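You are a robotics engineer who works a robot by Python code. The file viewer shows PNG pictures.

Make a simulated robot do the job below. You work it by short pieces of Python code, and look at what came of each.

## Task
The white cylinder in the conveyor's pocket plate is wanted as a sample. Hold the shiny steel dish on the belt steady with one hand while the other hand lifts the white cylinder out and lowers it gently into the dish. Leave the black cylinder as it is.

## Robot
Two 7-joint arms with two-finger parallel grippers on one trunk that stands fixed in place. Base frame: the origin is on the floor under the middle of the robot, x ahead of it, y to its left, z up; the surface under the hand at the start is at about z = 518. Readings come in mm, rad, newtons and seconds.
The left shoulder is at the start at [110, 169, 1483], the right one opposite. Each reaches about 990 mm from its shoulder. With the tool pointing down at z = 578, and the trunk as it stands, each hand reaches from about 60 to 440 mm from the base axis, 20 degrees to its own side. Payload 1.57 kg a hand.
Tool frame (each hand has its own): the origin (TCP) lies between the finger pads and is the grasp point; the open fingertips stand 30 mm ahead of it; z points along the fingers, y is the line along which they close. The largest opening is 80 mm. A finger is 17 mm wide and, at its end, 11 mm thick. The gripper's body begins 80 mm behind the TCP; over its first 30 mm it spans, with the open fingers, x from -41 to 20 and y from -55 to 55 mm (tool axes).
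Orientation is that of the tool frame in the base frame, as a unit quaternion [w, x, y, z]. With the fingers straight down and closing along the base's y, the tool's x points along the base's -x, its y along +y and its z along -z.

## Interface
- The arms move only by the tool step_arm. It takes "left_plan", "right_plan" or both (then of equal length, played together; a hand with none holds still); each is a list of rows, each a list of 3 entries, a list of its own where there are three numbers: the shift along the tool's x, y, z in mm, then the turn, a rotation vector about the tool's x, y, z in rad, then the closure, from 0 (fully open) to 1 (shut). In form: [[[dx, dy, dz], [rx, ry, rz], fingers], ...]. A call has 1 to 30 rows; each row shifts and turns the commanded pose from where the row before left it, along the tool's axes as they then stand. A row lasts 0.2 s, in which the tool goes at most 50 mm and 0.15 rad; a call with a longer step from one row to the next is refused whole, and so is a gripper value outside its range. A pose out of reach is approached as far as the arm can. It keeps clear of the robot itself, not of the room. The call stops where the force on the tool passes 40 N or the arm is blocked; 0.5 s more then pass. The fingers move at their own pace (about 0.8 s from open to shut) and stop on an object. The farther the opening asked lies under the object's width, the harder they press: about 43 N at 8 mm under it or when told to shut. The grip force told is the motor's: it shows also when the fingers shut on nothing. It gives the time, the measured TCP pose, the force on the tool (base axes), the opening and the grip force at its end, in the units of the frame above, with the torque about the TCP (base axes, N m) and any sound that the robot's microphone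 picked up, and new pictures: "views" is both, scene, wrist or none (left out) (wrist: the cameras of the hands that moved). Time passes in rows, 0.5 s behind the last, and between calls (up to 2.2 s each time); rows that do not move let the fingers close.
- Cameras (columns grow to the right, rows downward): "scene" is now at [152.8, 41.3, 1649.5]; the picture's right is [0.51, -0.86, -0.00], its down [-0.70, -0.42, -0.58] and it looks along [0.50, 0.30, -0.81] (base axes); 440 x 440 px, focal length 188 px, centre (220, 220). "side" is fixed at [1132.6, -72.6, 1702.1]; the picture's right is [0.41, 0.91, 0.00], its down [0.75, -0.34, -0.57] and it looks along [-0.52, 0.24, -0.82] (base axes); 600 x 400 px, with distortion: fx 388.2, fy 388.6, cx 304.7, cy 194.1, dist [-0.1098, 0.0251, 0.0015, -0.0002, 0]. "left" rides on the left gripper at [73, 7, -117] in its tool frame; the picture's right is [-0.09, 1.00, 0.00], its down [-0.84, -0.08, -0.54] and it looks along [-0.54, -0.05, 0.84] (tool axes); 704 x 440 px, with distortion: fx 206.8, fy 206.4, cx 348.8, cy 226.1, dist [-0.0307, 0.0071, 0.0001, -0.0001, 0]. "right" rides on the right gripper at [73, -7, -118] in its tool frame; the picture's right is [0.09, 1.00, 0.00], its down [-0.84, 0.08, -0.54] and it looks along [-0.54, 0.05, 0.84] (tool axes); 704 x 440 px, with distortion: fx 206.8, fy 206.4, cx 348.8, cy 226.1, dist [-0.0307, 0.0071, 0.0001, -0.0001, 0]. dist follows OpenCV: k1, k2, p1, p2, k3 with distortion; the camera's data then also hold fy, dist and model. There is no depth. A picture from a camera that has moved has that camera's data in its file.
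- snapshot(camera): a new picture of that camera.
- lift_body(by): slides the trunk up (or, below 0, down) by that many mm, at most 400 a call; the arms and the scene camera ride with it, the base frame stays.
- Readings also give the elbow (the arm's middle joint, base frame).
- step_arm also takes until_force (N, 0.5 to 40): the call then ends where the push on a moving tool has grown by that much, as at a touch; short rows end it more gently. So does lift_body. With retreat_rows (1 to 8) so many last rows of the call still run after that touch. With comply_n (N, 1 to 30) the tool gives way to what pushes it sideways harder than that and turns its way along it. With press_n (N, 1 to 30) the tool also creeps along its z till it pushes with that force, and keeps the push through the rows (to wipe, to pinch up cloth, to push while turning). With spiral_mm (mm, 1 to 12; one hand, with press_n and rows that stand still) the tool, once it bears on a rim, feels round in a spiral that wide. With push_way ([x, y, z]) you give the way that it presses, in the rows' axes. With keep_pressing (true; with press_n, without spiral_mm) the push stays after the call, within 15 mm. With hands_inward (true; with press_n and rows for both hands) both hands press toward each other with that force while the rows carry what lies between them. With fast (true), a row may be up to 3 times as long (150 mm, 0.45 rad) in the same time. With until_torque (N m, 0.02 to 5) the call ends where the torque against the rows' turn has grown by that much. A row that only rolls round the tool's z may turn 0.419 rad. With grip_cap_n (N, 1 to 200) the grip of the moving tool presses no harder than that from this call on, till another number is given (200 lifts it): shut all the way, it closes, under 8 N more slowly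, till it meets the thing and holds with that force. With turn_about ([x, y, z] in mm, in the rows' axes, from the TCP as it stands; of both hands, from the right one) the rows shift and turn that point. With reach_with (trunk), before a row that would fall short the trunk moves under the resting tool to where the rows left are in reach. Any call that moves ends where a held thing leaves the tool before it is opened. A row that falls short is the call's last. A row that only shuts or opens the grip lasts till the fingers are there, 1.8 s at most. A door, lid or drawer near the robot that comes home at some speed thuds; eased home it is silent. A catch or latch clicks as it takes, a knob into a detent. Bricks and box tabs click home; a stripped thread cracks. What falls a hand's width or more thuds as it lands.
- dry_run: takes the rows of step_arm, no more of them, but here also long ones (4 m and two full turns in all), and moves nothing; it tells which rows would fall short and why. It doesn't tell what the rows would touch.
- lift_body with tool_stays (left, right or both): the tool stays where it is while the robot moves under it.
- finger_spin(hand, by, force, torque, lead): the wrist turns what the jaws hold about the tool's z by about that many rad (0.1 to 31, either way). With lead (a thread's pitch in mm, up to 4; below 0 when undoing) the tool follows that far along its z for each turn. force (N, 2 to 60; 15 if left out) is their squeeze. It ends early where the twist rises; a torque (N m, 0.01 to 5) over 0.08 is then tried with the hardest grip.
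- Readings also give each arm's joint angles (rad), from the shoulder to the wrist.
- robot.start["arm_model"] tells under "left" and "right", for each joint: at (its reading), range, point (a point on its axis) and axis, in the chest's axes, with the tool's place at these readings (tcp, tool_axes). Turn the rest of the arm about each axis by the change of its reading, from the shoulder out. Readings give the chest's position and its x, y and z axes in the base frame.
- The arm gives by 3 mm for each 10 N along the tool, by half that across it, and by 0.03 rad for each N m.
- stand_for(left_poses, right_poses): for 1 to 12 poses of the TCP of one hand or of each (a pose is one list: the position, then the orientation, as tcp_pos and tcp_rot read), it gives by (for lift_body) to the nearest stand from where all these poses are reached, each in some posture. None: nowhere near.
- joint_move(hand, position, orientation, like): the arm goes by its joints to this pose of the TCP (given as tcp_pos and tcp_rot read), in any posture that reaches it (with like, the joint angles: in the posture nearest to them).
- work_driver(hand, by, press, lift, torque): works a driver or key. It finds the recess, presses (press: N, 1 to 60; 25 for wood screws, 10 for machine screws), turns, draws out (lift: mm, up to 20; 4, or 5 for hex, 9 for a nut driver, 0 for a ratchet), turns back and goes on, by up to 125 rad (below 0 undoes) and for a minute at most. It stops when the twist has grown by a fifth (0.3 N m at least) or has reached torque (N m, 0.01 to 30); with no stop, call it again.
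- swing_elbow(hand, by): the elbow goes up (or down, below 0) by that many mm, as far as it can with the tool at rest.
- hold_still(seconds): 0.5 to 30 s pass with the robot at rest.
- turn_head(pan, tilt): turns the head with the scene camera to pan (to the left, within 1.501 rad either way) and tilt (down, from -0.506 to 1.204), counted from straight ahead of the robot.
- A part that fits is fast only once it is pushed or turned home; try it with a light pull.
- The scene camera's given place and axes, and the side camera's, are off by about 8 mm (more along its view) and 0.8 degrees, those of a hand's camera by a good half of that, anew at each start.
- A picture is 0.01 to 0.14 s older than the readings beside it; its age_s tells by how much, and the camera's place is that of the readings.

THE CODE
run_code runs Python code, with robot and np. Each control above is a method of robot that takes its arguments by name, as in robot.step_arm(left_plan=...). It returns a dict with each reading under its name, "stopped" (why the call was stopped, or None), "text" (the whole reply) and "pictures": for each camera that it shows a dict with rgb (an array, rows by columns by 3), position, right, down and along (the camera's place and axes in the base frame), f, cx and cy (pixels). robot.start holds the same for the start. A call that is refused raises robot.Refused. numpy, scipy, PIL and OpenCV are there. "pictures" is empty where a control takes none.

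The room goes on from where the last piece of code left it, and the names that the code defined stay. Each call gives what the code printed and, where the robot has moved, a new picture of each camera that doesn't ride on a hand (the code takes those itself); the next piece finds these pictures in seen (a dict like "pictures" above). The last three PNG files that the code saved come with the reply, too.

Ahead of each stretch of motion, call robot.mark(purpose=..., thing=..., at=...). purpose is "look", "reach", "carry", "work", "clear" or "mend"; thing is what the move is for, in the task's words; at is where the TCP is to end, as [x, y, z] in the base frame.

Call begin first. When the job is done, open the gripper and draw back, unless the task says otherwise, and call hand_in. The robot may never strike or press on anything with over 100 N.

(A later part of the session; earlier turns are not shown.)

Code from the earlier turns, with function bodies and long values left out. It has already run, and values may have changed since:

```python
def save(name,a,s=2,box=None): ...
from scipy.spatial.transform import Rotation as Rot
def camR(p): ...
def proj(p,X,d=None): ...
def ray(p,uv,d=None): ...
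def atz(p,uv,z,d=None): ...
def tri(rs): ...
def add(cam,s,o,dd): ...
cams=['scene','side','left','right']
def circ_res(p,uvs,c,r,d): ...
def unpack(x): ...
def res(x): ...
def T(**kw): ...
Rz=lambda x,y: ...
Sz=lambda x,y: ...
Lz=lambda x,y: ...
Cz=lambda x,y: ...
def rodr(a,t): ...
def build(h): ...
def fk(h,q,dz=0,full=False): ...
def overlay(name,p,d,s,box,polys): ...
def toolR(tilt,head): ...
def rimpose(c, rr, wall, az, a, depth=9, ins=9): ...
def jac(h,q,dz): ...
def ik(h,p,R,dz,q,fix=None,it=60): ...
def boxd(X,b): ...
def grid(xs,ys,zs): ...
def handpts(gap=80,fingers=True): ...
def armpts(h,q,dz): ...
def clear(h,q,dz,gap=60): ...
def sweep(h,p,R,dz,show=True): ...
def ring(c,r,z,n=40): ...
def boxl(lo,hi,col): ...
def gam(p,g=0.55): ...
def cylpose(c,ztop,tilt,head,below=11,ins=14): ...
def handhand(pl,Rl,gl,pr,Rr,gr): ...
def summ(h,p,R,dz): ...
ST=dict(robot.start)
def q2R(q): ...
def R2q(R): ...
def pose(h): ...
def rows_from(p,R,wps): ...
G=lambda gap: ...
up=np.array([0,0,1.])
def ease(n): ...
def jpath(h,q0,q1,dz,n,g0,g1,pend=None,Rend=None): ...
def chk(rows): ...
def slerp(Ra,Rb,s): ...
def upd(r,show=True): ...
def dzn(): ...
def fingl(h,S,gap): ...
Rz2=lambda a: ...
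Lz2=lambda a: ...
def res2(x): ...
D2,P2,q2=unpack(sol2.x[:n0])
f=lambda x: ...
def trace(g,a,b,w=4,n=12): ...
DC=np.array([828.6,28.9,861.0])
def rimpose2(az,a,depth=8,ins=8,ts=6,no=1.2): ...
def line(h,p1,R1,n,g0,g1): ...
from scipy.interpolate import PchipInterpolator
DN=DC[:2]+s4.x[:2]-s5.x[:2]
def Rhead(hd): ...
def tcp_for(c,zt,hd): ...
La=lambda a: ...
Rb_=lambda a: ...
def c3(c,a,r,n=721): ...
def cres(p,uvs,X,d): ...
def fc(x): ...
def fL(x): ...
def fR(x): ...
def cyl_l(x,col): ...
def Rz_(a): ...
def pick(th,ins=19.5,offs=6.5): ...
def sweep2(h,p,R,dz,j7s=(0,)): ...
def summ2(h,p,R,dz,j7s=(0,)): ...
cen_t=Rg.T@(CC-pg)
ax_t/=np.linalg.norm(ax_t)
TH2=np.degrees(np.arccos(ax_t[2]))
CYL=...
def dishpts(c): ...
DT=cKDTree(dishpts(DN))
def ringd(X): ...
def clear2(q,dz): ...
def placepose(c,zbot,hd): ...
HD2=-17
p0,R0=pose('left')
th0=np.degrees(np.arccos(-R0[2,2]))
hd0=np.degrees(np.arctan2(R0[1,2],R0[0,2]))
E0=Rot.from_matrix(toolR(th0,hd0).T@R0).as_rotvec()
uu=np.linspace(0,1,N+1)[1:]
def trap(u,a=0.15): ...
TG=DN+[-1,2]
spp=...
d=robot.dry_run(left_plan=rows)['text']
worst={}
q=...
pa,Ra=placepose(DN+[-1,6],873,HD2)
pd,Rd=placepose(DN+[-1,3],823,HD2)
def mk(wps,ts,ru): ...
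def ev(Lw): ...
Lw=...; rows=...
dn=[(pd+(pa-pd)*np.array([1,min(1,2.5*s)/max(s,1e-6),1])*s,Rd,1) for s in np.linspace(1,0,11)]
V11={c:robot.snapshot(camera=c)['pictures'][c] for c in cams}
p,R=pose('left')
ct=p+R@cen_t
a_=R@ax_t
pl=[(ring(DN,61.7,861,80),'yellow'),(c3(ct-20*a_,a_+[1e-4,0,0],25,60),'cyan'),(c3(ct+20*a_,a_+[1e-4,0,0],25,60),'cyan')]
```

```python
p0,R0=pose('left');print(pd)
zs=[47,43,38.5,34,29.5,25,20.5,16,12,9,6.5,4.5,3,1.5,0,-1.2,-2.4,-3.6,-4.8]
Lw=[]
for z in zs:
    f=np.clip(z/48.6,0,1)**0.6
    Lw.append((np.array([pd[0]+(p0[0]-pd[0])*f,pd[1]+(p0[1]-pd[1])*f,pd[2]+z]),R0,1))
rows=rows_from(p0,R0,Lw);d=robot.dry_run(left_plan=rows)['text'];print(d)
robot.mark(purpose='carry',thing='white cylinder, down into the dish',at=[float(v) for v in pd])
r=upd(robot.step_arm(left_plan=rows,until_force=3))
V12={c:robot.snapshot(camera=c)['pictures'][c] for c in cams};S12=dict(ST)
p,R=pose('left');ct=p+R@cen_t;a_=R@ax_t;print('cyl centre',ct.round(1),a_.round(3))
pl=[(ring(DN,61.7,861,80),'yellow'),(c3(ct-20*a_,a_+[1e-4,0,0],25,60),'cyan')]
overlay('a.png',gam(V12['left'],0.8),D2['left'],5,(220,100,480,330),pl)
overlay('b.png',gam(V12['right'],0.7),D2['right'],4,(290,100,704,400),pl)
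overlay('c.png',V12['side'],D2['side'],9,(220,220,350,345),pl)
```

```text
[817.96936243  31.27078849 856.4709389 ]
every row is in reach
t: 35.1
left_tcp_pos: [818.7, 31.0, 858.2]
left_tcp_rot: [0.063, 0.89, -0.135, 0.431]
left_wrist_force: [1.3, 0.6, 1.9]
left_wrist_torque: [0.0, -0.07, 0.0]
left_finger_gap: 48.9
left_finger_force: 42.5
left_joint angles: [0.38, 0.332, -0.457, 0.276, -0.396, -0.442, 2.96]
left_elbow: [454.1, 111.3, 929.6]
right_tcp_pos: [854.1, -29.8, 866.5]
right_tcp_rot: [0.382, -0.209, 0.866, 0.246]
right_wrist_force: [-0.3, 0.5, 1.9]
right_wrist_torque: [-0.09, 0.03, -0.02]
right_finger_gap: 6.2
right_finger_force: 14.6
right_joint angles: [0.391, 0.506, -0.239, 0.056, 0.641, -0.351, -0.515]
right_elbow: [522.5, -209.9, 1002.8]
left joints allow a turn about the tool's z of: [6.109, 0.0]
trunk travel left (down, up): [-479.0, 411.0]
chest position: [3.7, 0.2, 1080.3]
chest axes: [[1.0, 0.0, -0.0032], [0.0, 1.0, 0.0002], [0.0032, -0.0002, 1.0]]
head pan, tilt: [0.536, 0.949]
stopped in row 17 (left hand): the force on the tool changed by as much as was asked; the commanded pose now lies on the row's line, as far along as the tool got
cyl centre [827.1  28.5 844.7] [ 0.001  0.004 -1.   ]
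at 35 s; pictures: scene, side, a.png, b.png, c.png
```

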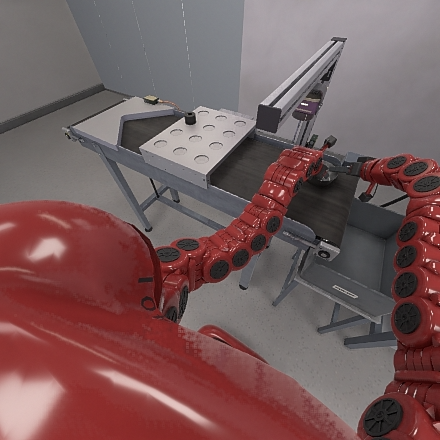

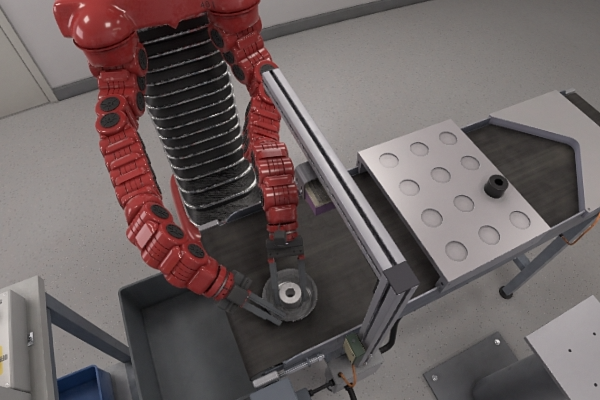

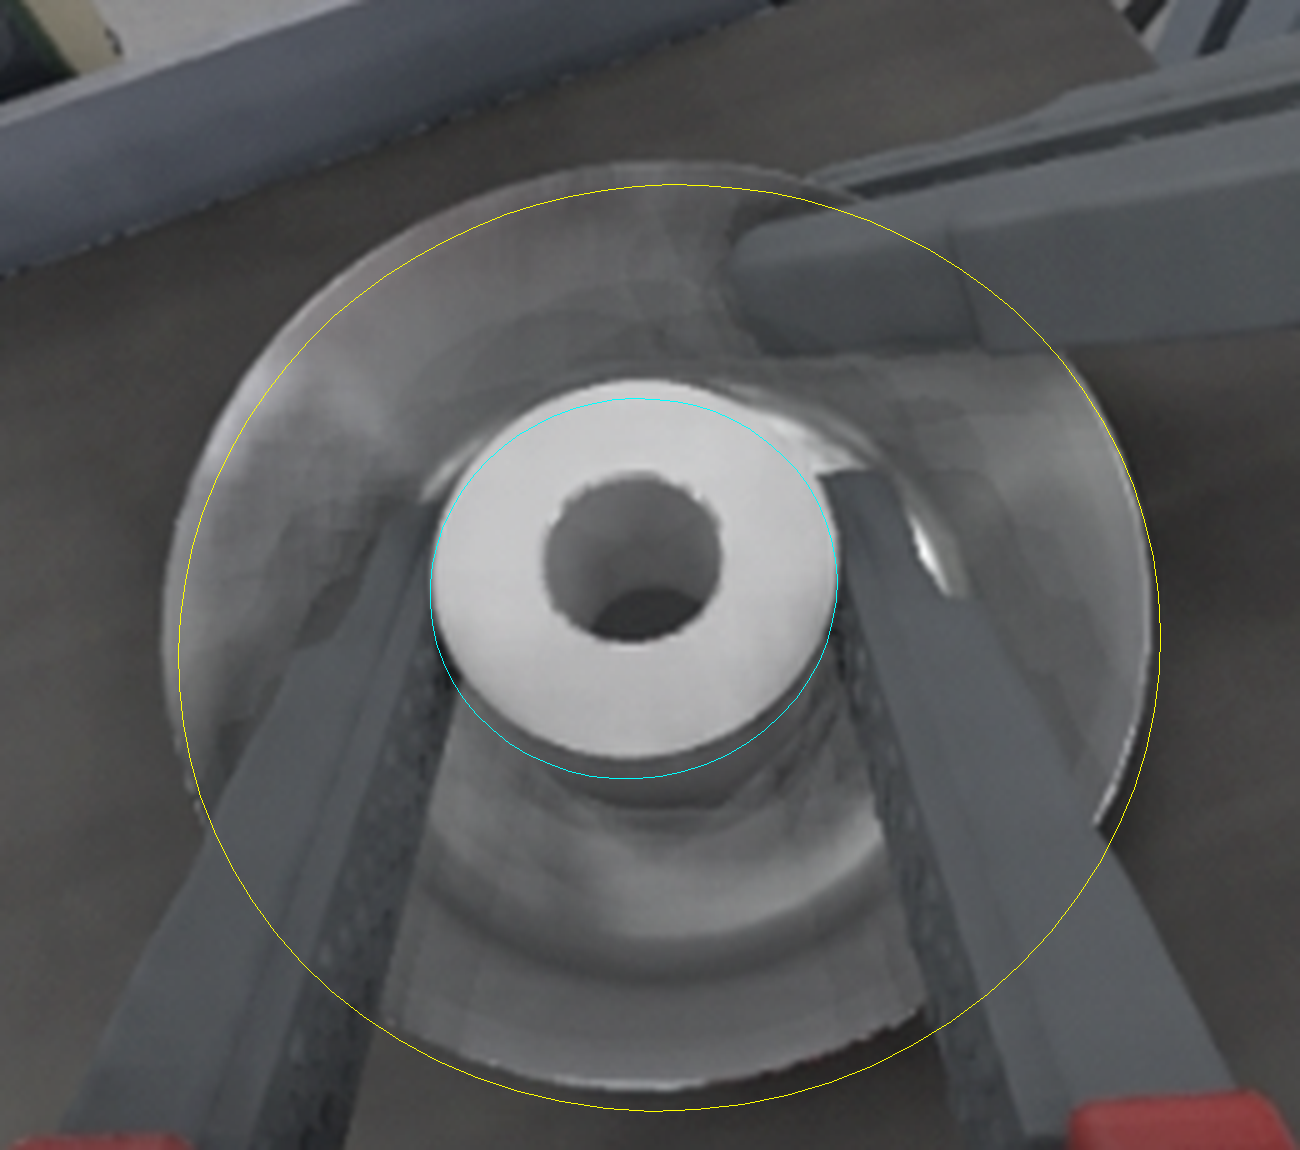

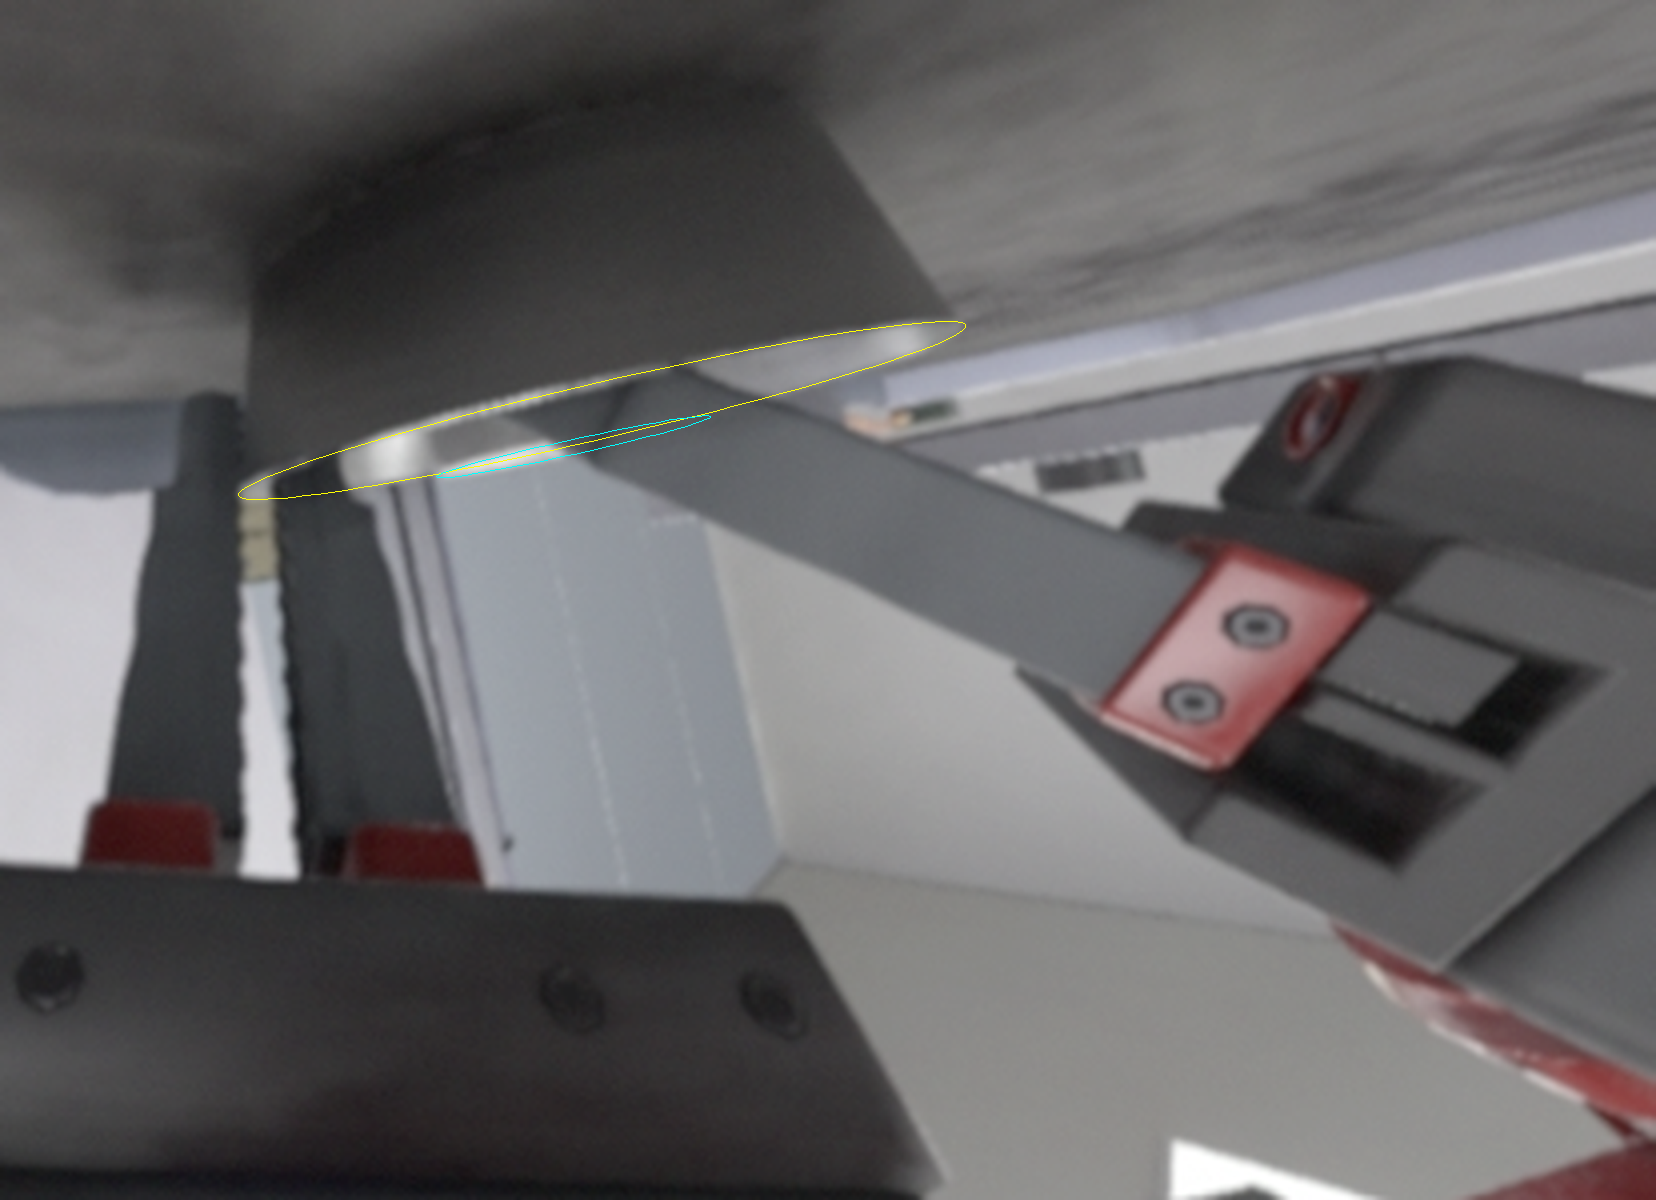

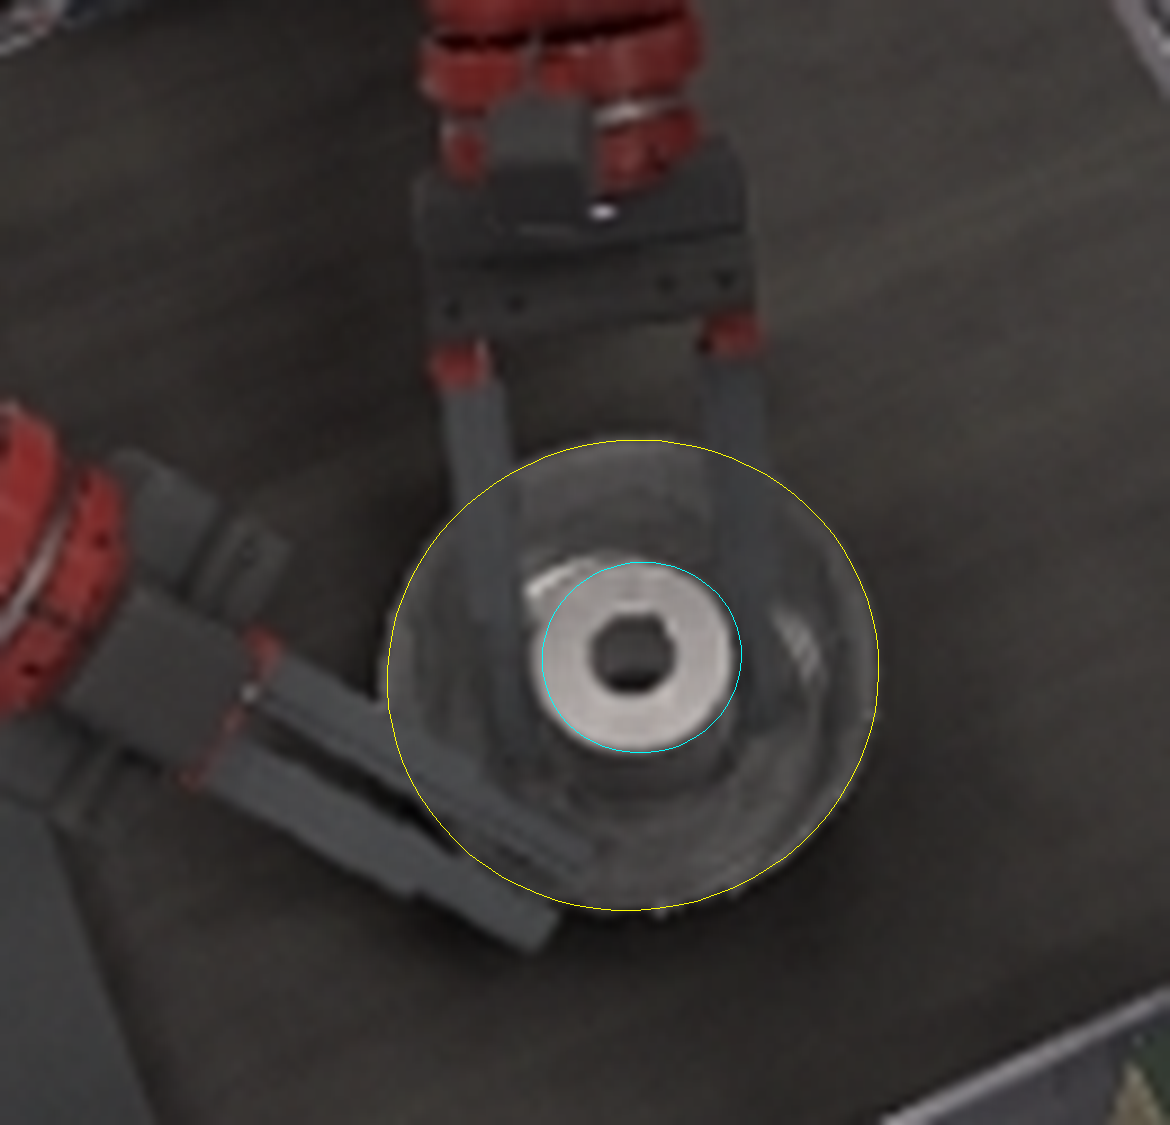

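```python
p0,R0=pose('left');hv=R0[:,2]*[1,1,0];hv/=np.linalg.norm(hv)
Wp=np.array([p0,p0-16*hv+19*up,p0-34*hv+37*up,[745,40,912],[690,35,918]])
sd=np.concatenate([[0],np.cumsum(np.linalg.norm(np.diff(Wp,axis=0),axis=1))]);spr=PchipInterpolator(sd,Wp)
Lw=[(spr(s*sd[-1]),R0,G(57)) for s in ease(11)]
w=ev([(p0,R0,G(57))]+Lw);print(w)
rows=rows_from(p0,R0,Lw);d=robot.dry_run(left_plan=rows)['text'];print(chk(rows),d)
if d.startswith('every row') and min(w['ring'][0],w['scan'][0],w['beam'][0])>=15 and w['dish'][0]>=3 and w['hand'][0]>=5:
    robot.mark(purpose='clear',thing='white cylinder',at=[float(v) for v in Wp[-1]])
    r=upd(robot.step_arm(left_plan=[[[0,0,0],[0,0,0],G(57)]]),False);print(ST['left_finger_gap'],ST['left_finger_force'],ST['left_wrist_force'],ST['stopped'])
    if ST['left_finger_gap']>54:
        r=upd(robot.step_arm(left_plan=rows))
        V13={c:robot.snapshot(camera=c)['pictures'][c] for c in cams}
        save('a.png',gam(V13['left'],0.8)['rgb'],4,(220,20,480,300));save('c.png',V13['side']['rgb'],6,(170,150,390,345))
```

```text
{'beam': (56, 8), 'scan': (22, 7), 'rail': (65, 0), 'plate': (198, 0), 'belt': (53, 0), 'ring': (25, 5), 'dish': (7, 0), 'hand': (16, 0), 'ik': (0, 0)}
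(np.float64(19.3), np.float64(0.0)) every row is in reach
57.0 0.0 [-0.5, -0.6, 0.0] None
t: 38.4
left_tcp_pos: [688.9, 32.3, 917.8]
left_tcp_rot: [0.063, 0.89, -0.135, 0.431]
left_wrist_force: [0.7, -0.1, -0.6]
left_wrist_torque: [0.01, -0.02, 0.0]
left_finger_gap: 57.0
left_finger_force: 0.0
left_joint angles: [-0.042, 0.25, -0.506, 0.532, -0.833, -0.606, 2.543]
left_elbow: [367.6, 17.2, 952.4]
right_tcp_pos: [854.4, -30.2, 866.4]
right_tcp_rot: [0.384, -0.209, 0.865, 0.247]
right_wrist_force: [0.5, -0.6, 3.2]
right_wrist_torque: [-0.04, 0.03, -0.03]
right_finger_gap: 6.2
right_finger_force: 14.3
right_joint angles: [0.377, 0.496, -0.23, 0.058, 0.644, -0.346, -0.543]
right_elbow: [521.4, -207.8, 1006.8]
left joints allow a turn about the tool's z of: [5.76, -0.349]
trunk travel left (down, up): [-487.0, 403.0]
chest position: [4.1, -0.3, 1094.9]
chest axes: [[1.0, 0.0, -0.003], [0.0, 1.0, 0.0005], [0.003, -0.0005, 1.0]]
head pan, tilt: [0.536, 0.949]
at 38 s; pictures: scene, side, a.png, c.png
```

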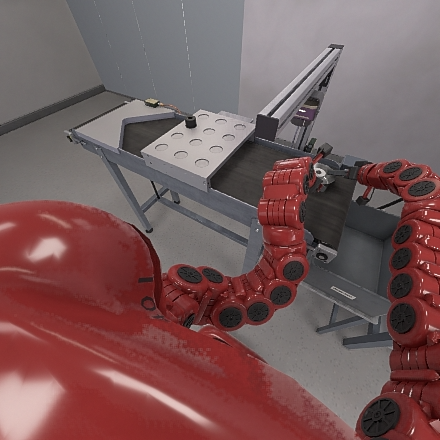

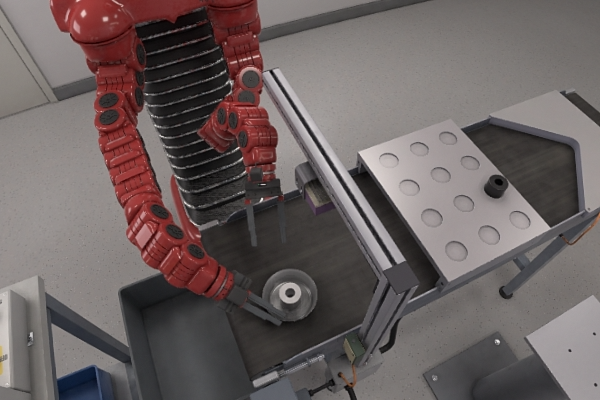

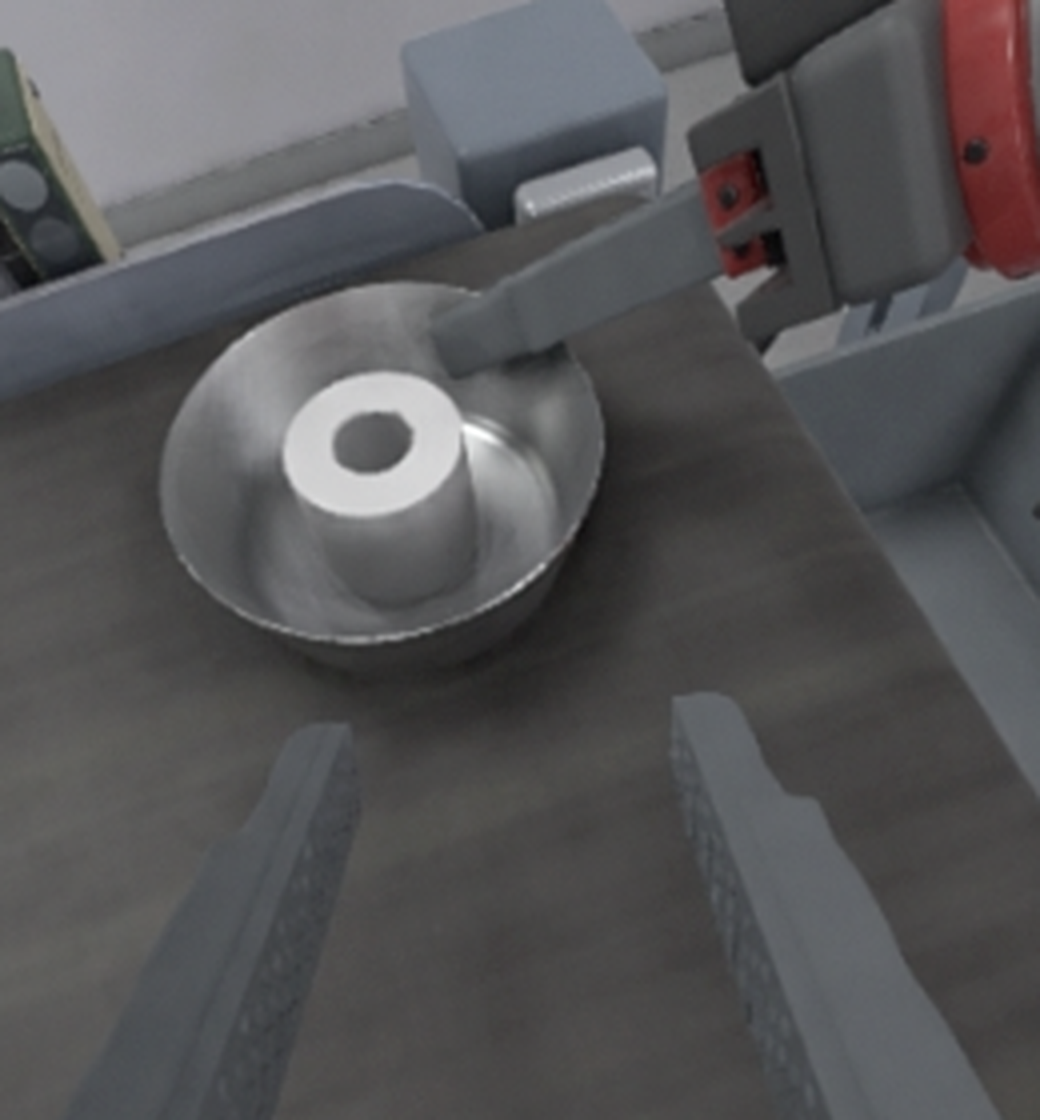

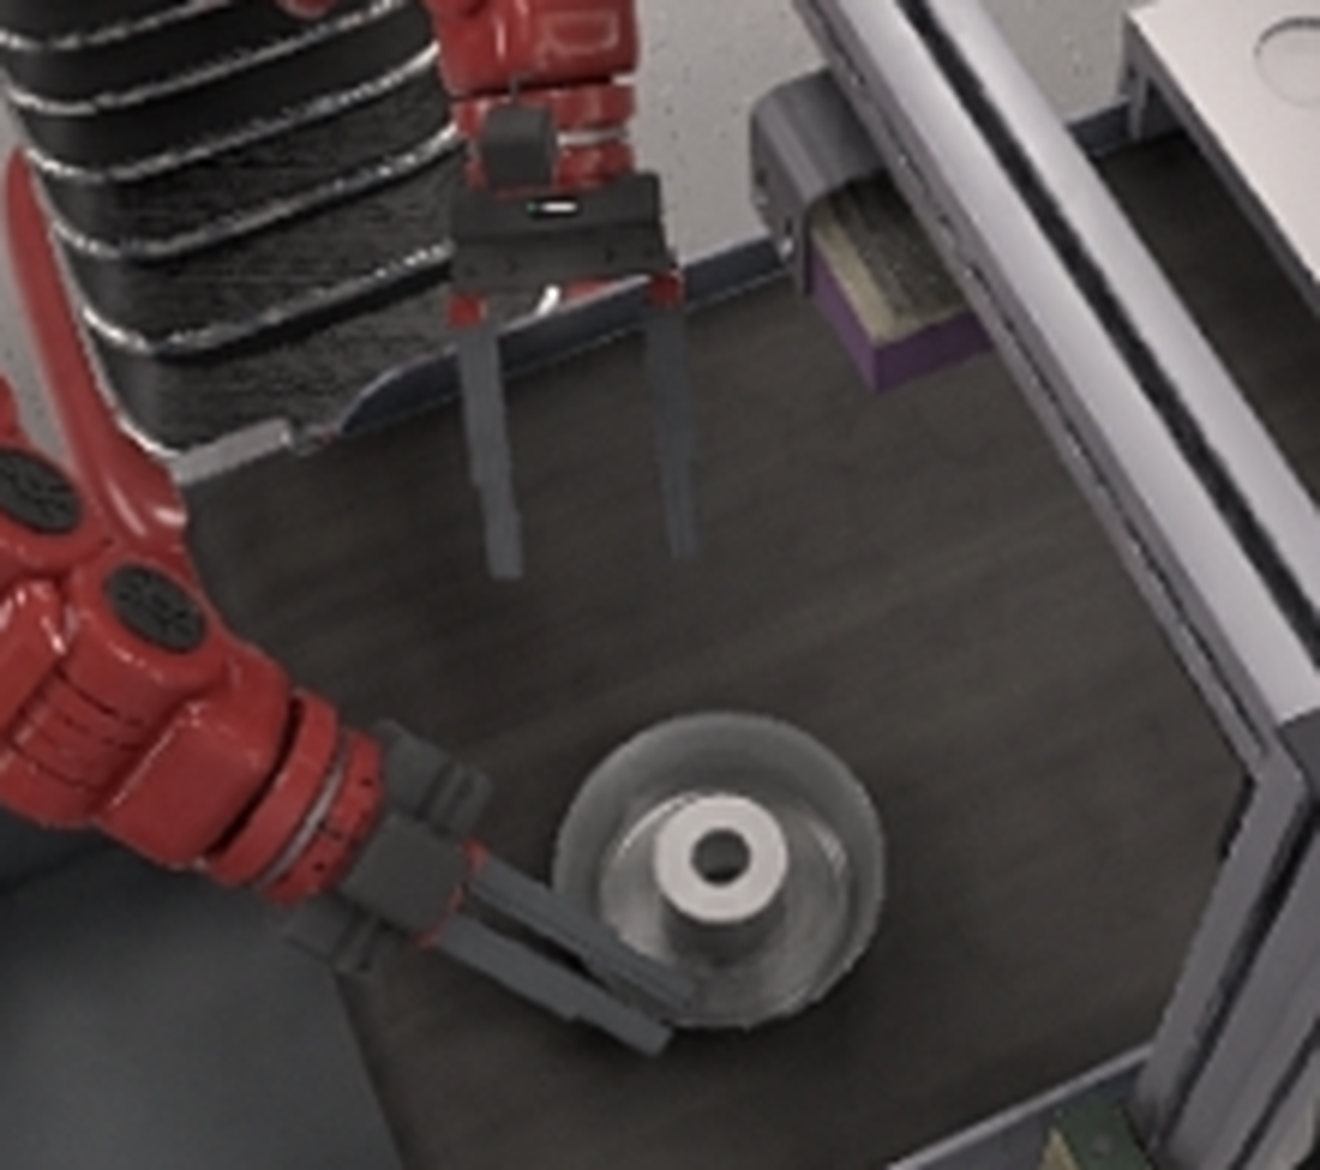

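```python
p0,R0=pose('right');rad=np.array([np.cos(np.radians(-55)),np.sin(np.radians(-55)),0])
Wp=np.array([p0,p0+20*up+5*rad-8*R0[:,2],p0+38*up+10*rad-28*R0[:,2],[800,-105,965]])
sd=np.concatenate([[0],np.cumsum(np.linalg.norm(np.diff(Wp,axis=0),axis=1))]);spr=PchipInterpolator(sd,Wp)
Rw=[]
for s in ease(9):
    p=spr(s*sd[-1]);Rw.append((p,R0,G(20) if p[2]<915 else G(60)))
rows=rows_from(p0,R0,Rw);d=robot.dry_run(right_plan=rows)['text'];print(chk(rows),d)
print([int(DT.query(handpts(20)@R.T+p)[0].min()) for p,R,_ in Rw],handhand(*pose('left'),57,Wp[-1],R0,60))
if d.startswith('every row'):
    robot.mark(purpose='clear',thing='steel dish',at=[float(v) for v in Wp[-1]])
    r=upd(robot.step_arm(right_plan=[[[0,0,0],[0,0,0],G(20)]]),False);print(ST['right_finger_gap'],ST['right_finger_force'],ST['right_wrist_force'],ST['stopped'])
    if ST['right_finger_gap']>16:
        r=upd(robot.step_arm(right_plan=rows))
        V14={c:robot.snapshot(camera=c)['pictures'][c] for c in cams}
        save('a.png',gam(V14['left'],0.8)['rgb'],4,(220,20,480,300))
        overlay('c.png',V14['side'],D2['side'],4,(170,100,560,360),[(ring(DC,61.7,861,80),'yellow'),(ring(P2['B'],25,P2['B'][2]),'lime')])
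```

```text
(np.float64(20.5), np.float64(0.0)) every row is in reach
[8, 7, 19, 36, 52, 67, 79, 88, 94] (np.float64(105.0), np.float64(136.7))
20.2 0.0 [0.3, 0.6, -0.2] None
t: 42.0
left_tcp_pos: [689.1, 32.2, 917.8]
left_tcp_rot: [0.063, 0.89, -0.136, 0.431]
left_wrist_force: [0.4, -0.2, 0.3]
left_wrist_torque: [0.03, 0.01, 0.02]
left_finger_gap: 57.0
left_finger_force: 0.1
left_joint angles: [-0.042, 0.25, -0.506, 0.531, -0.834, -0.606, 2.545]
left_elbow: [368.2, 17.6, 954.8]
right_tcp_pos: [799.9, -102.5, 964.8]
right_tcp_rot: [0.383, -0.208, 0.866, 0.246]
right_wrist_force: [0.1, 0.9, 0.4]
right_wrist_torque: [-0.03, 0.0, -0.01]
right_finger_gap: 60.3
right_finger_force: 0.0
right_joint angles: [0.539, 0.44, -0.267, 0.241, 0.545, -0.538, -0.307]
right_elbow: [489.7, -256.4, 1011.6]
right joints allow a turn about the tool's z of: [3.316, -2.618]
trunk travel left (down, up): [-495.0, 395.0]
chest position: [4.3, -0.5, 1094.8]
chest axes: [[1.0, 0.0, -0.0032], [0.0, 1.0, 0.0006], [0.0032, -0.0006, 1.0]]
head pan, tilt: [0.536, 0.949]
at 42 s; pictures: scene, side, a.png, c.png
```

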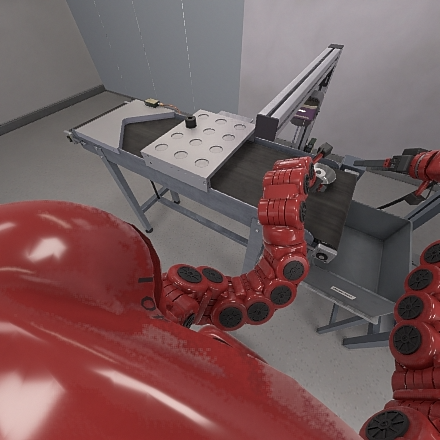

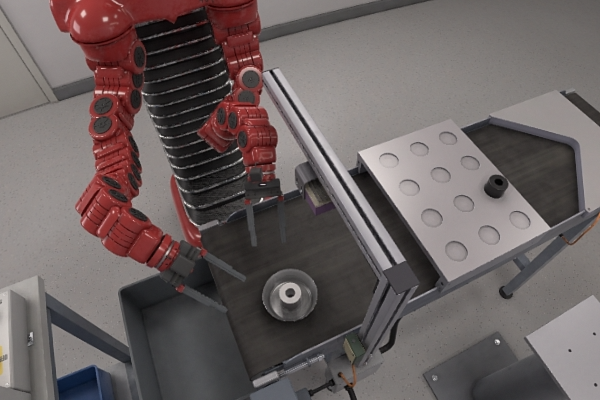

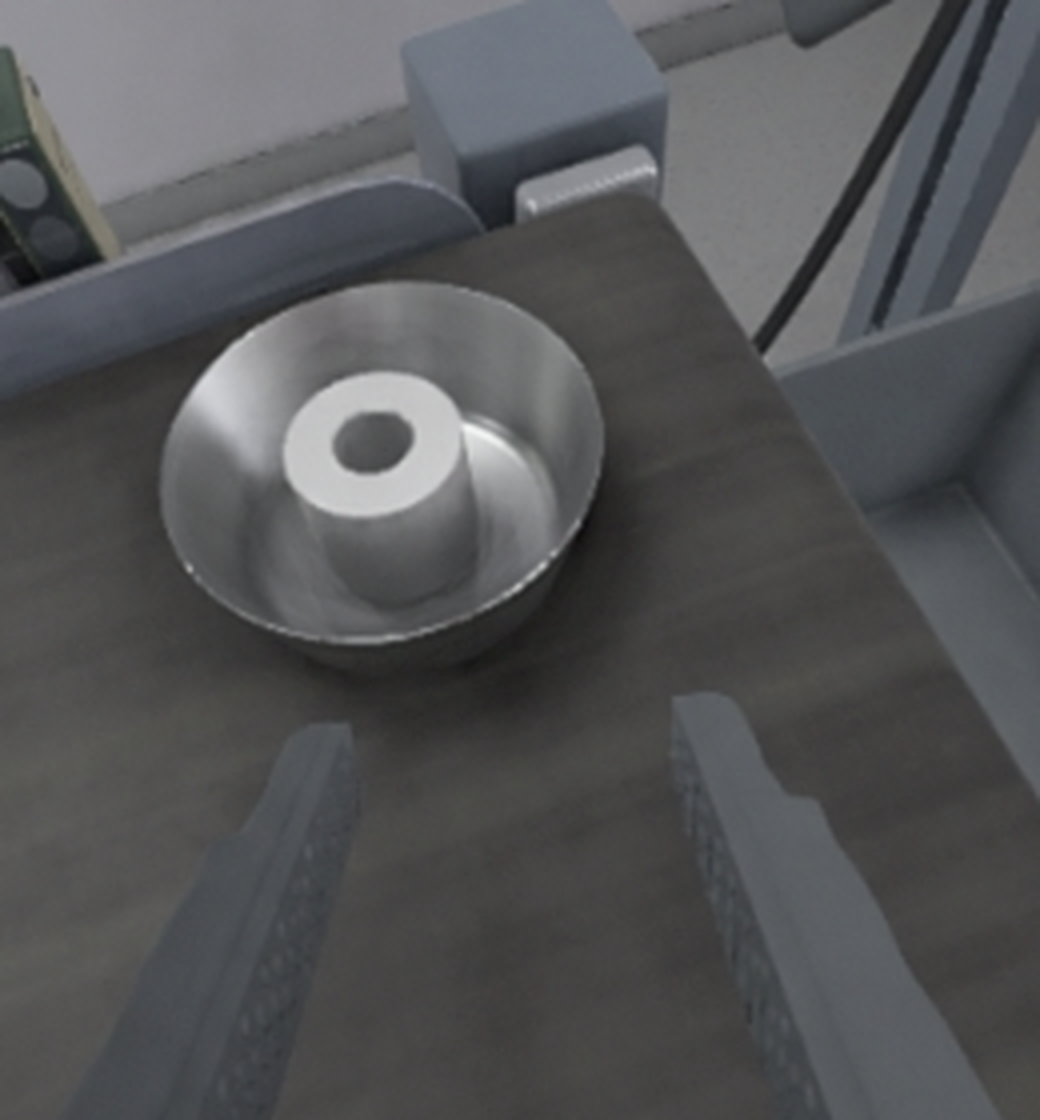

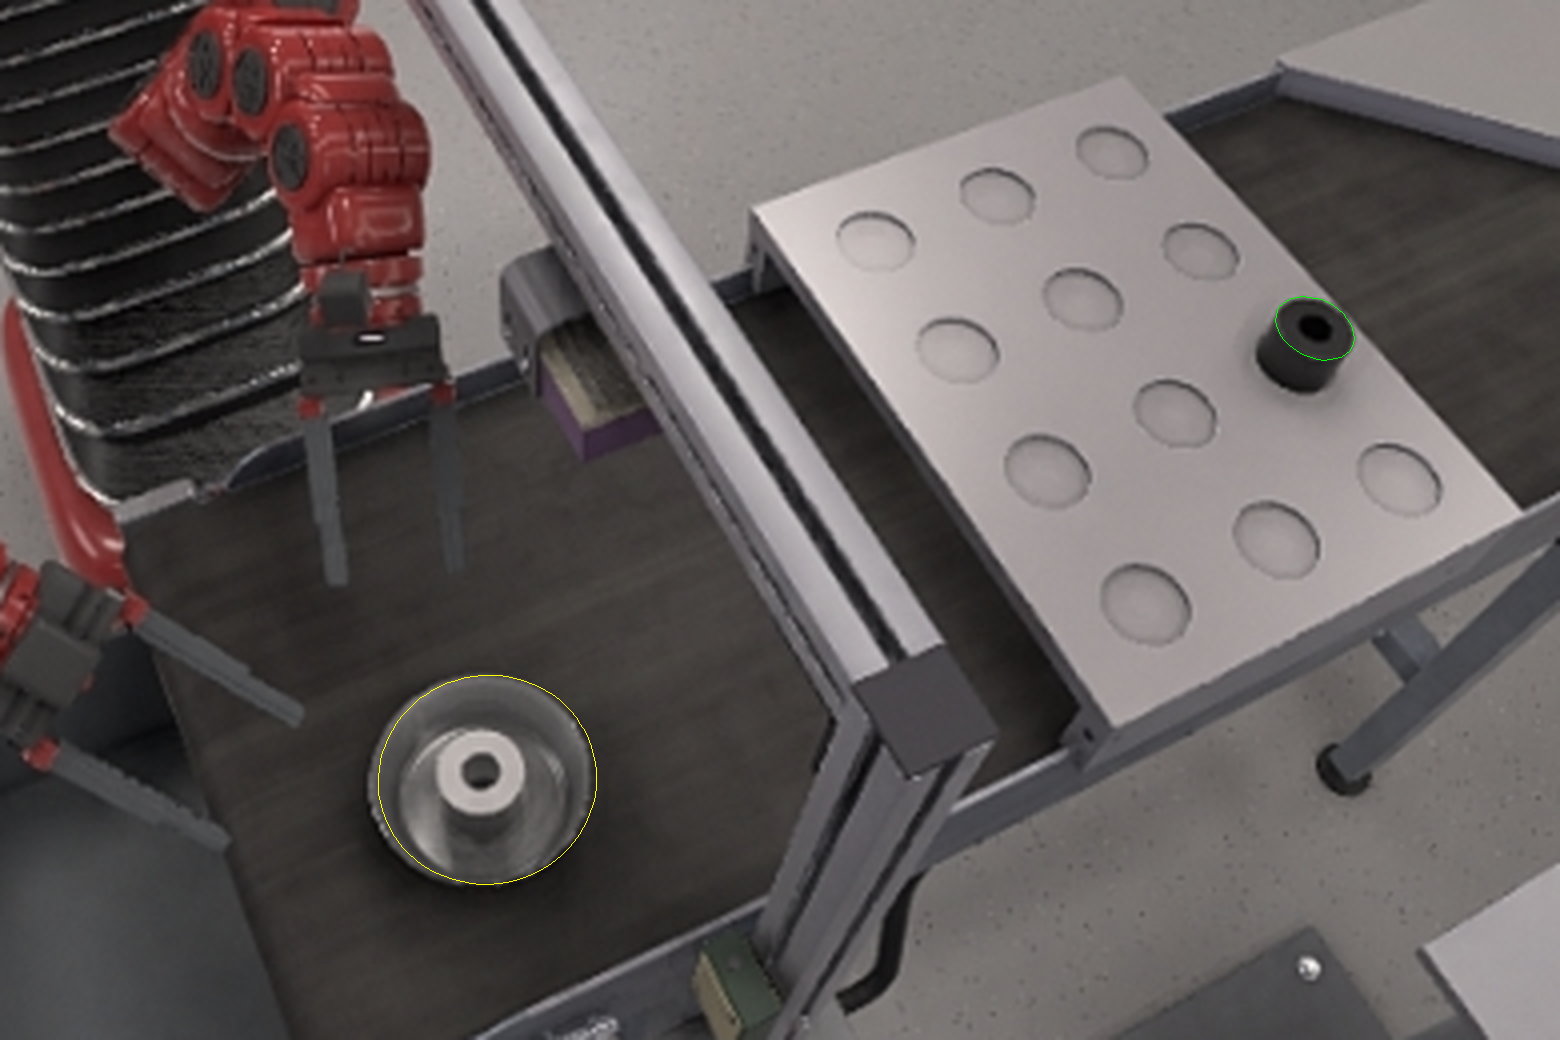

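Request:
hand_in()

```text
Handed in.
```

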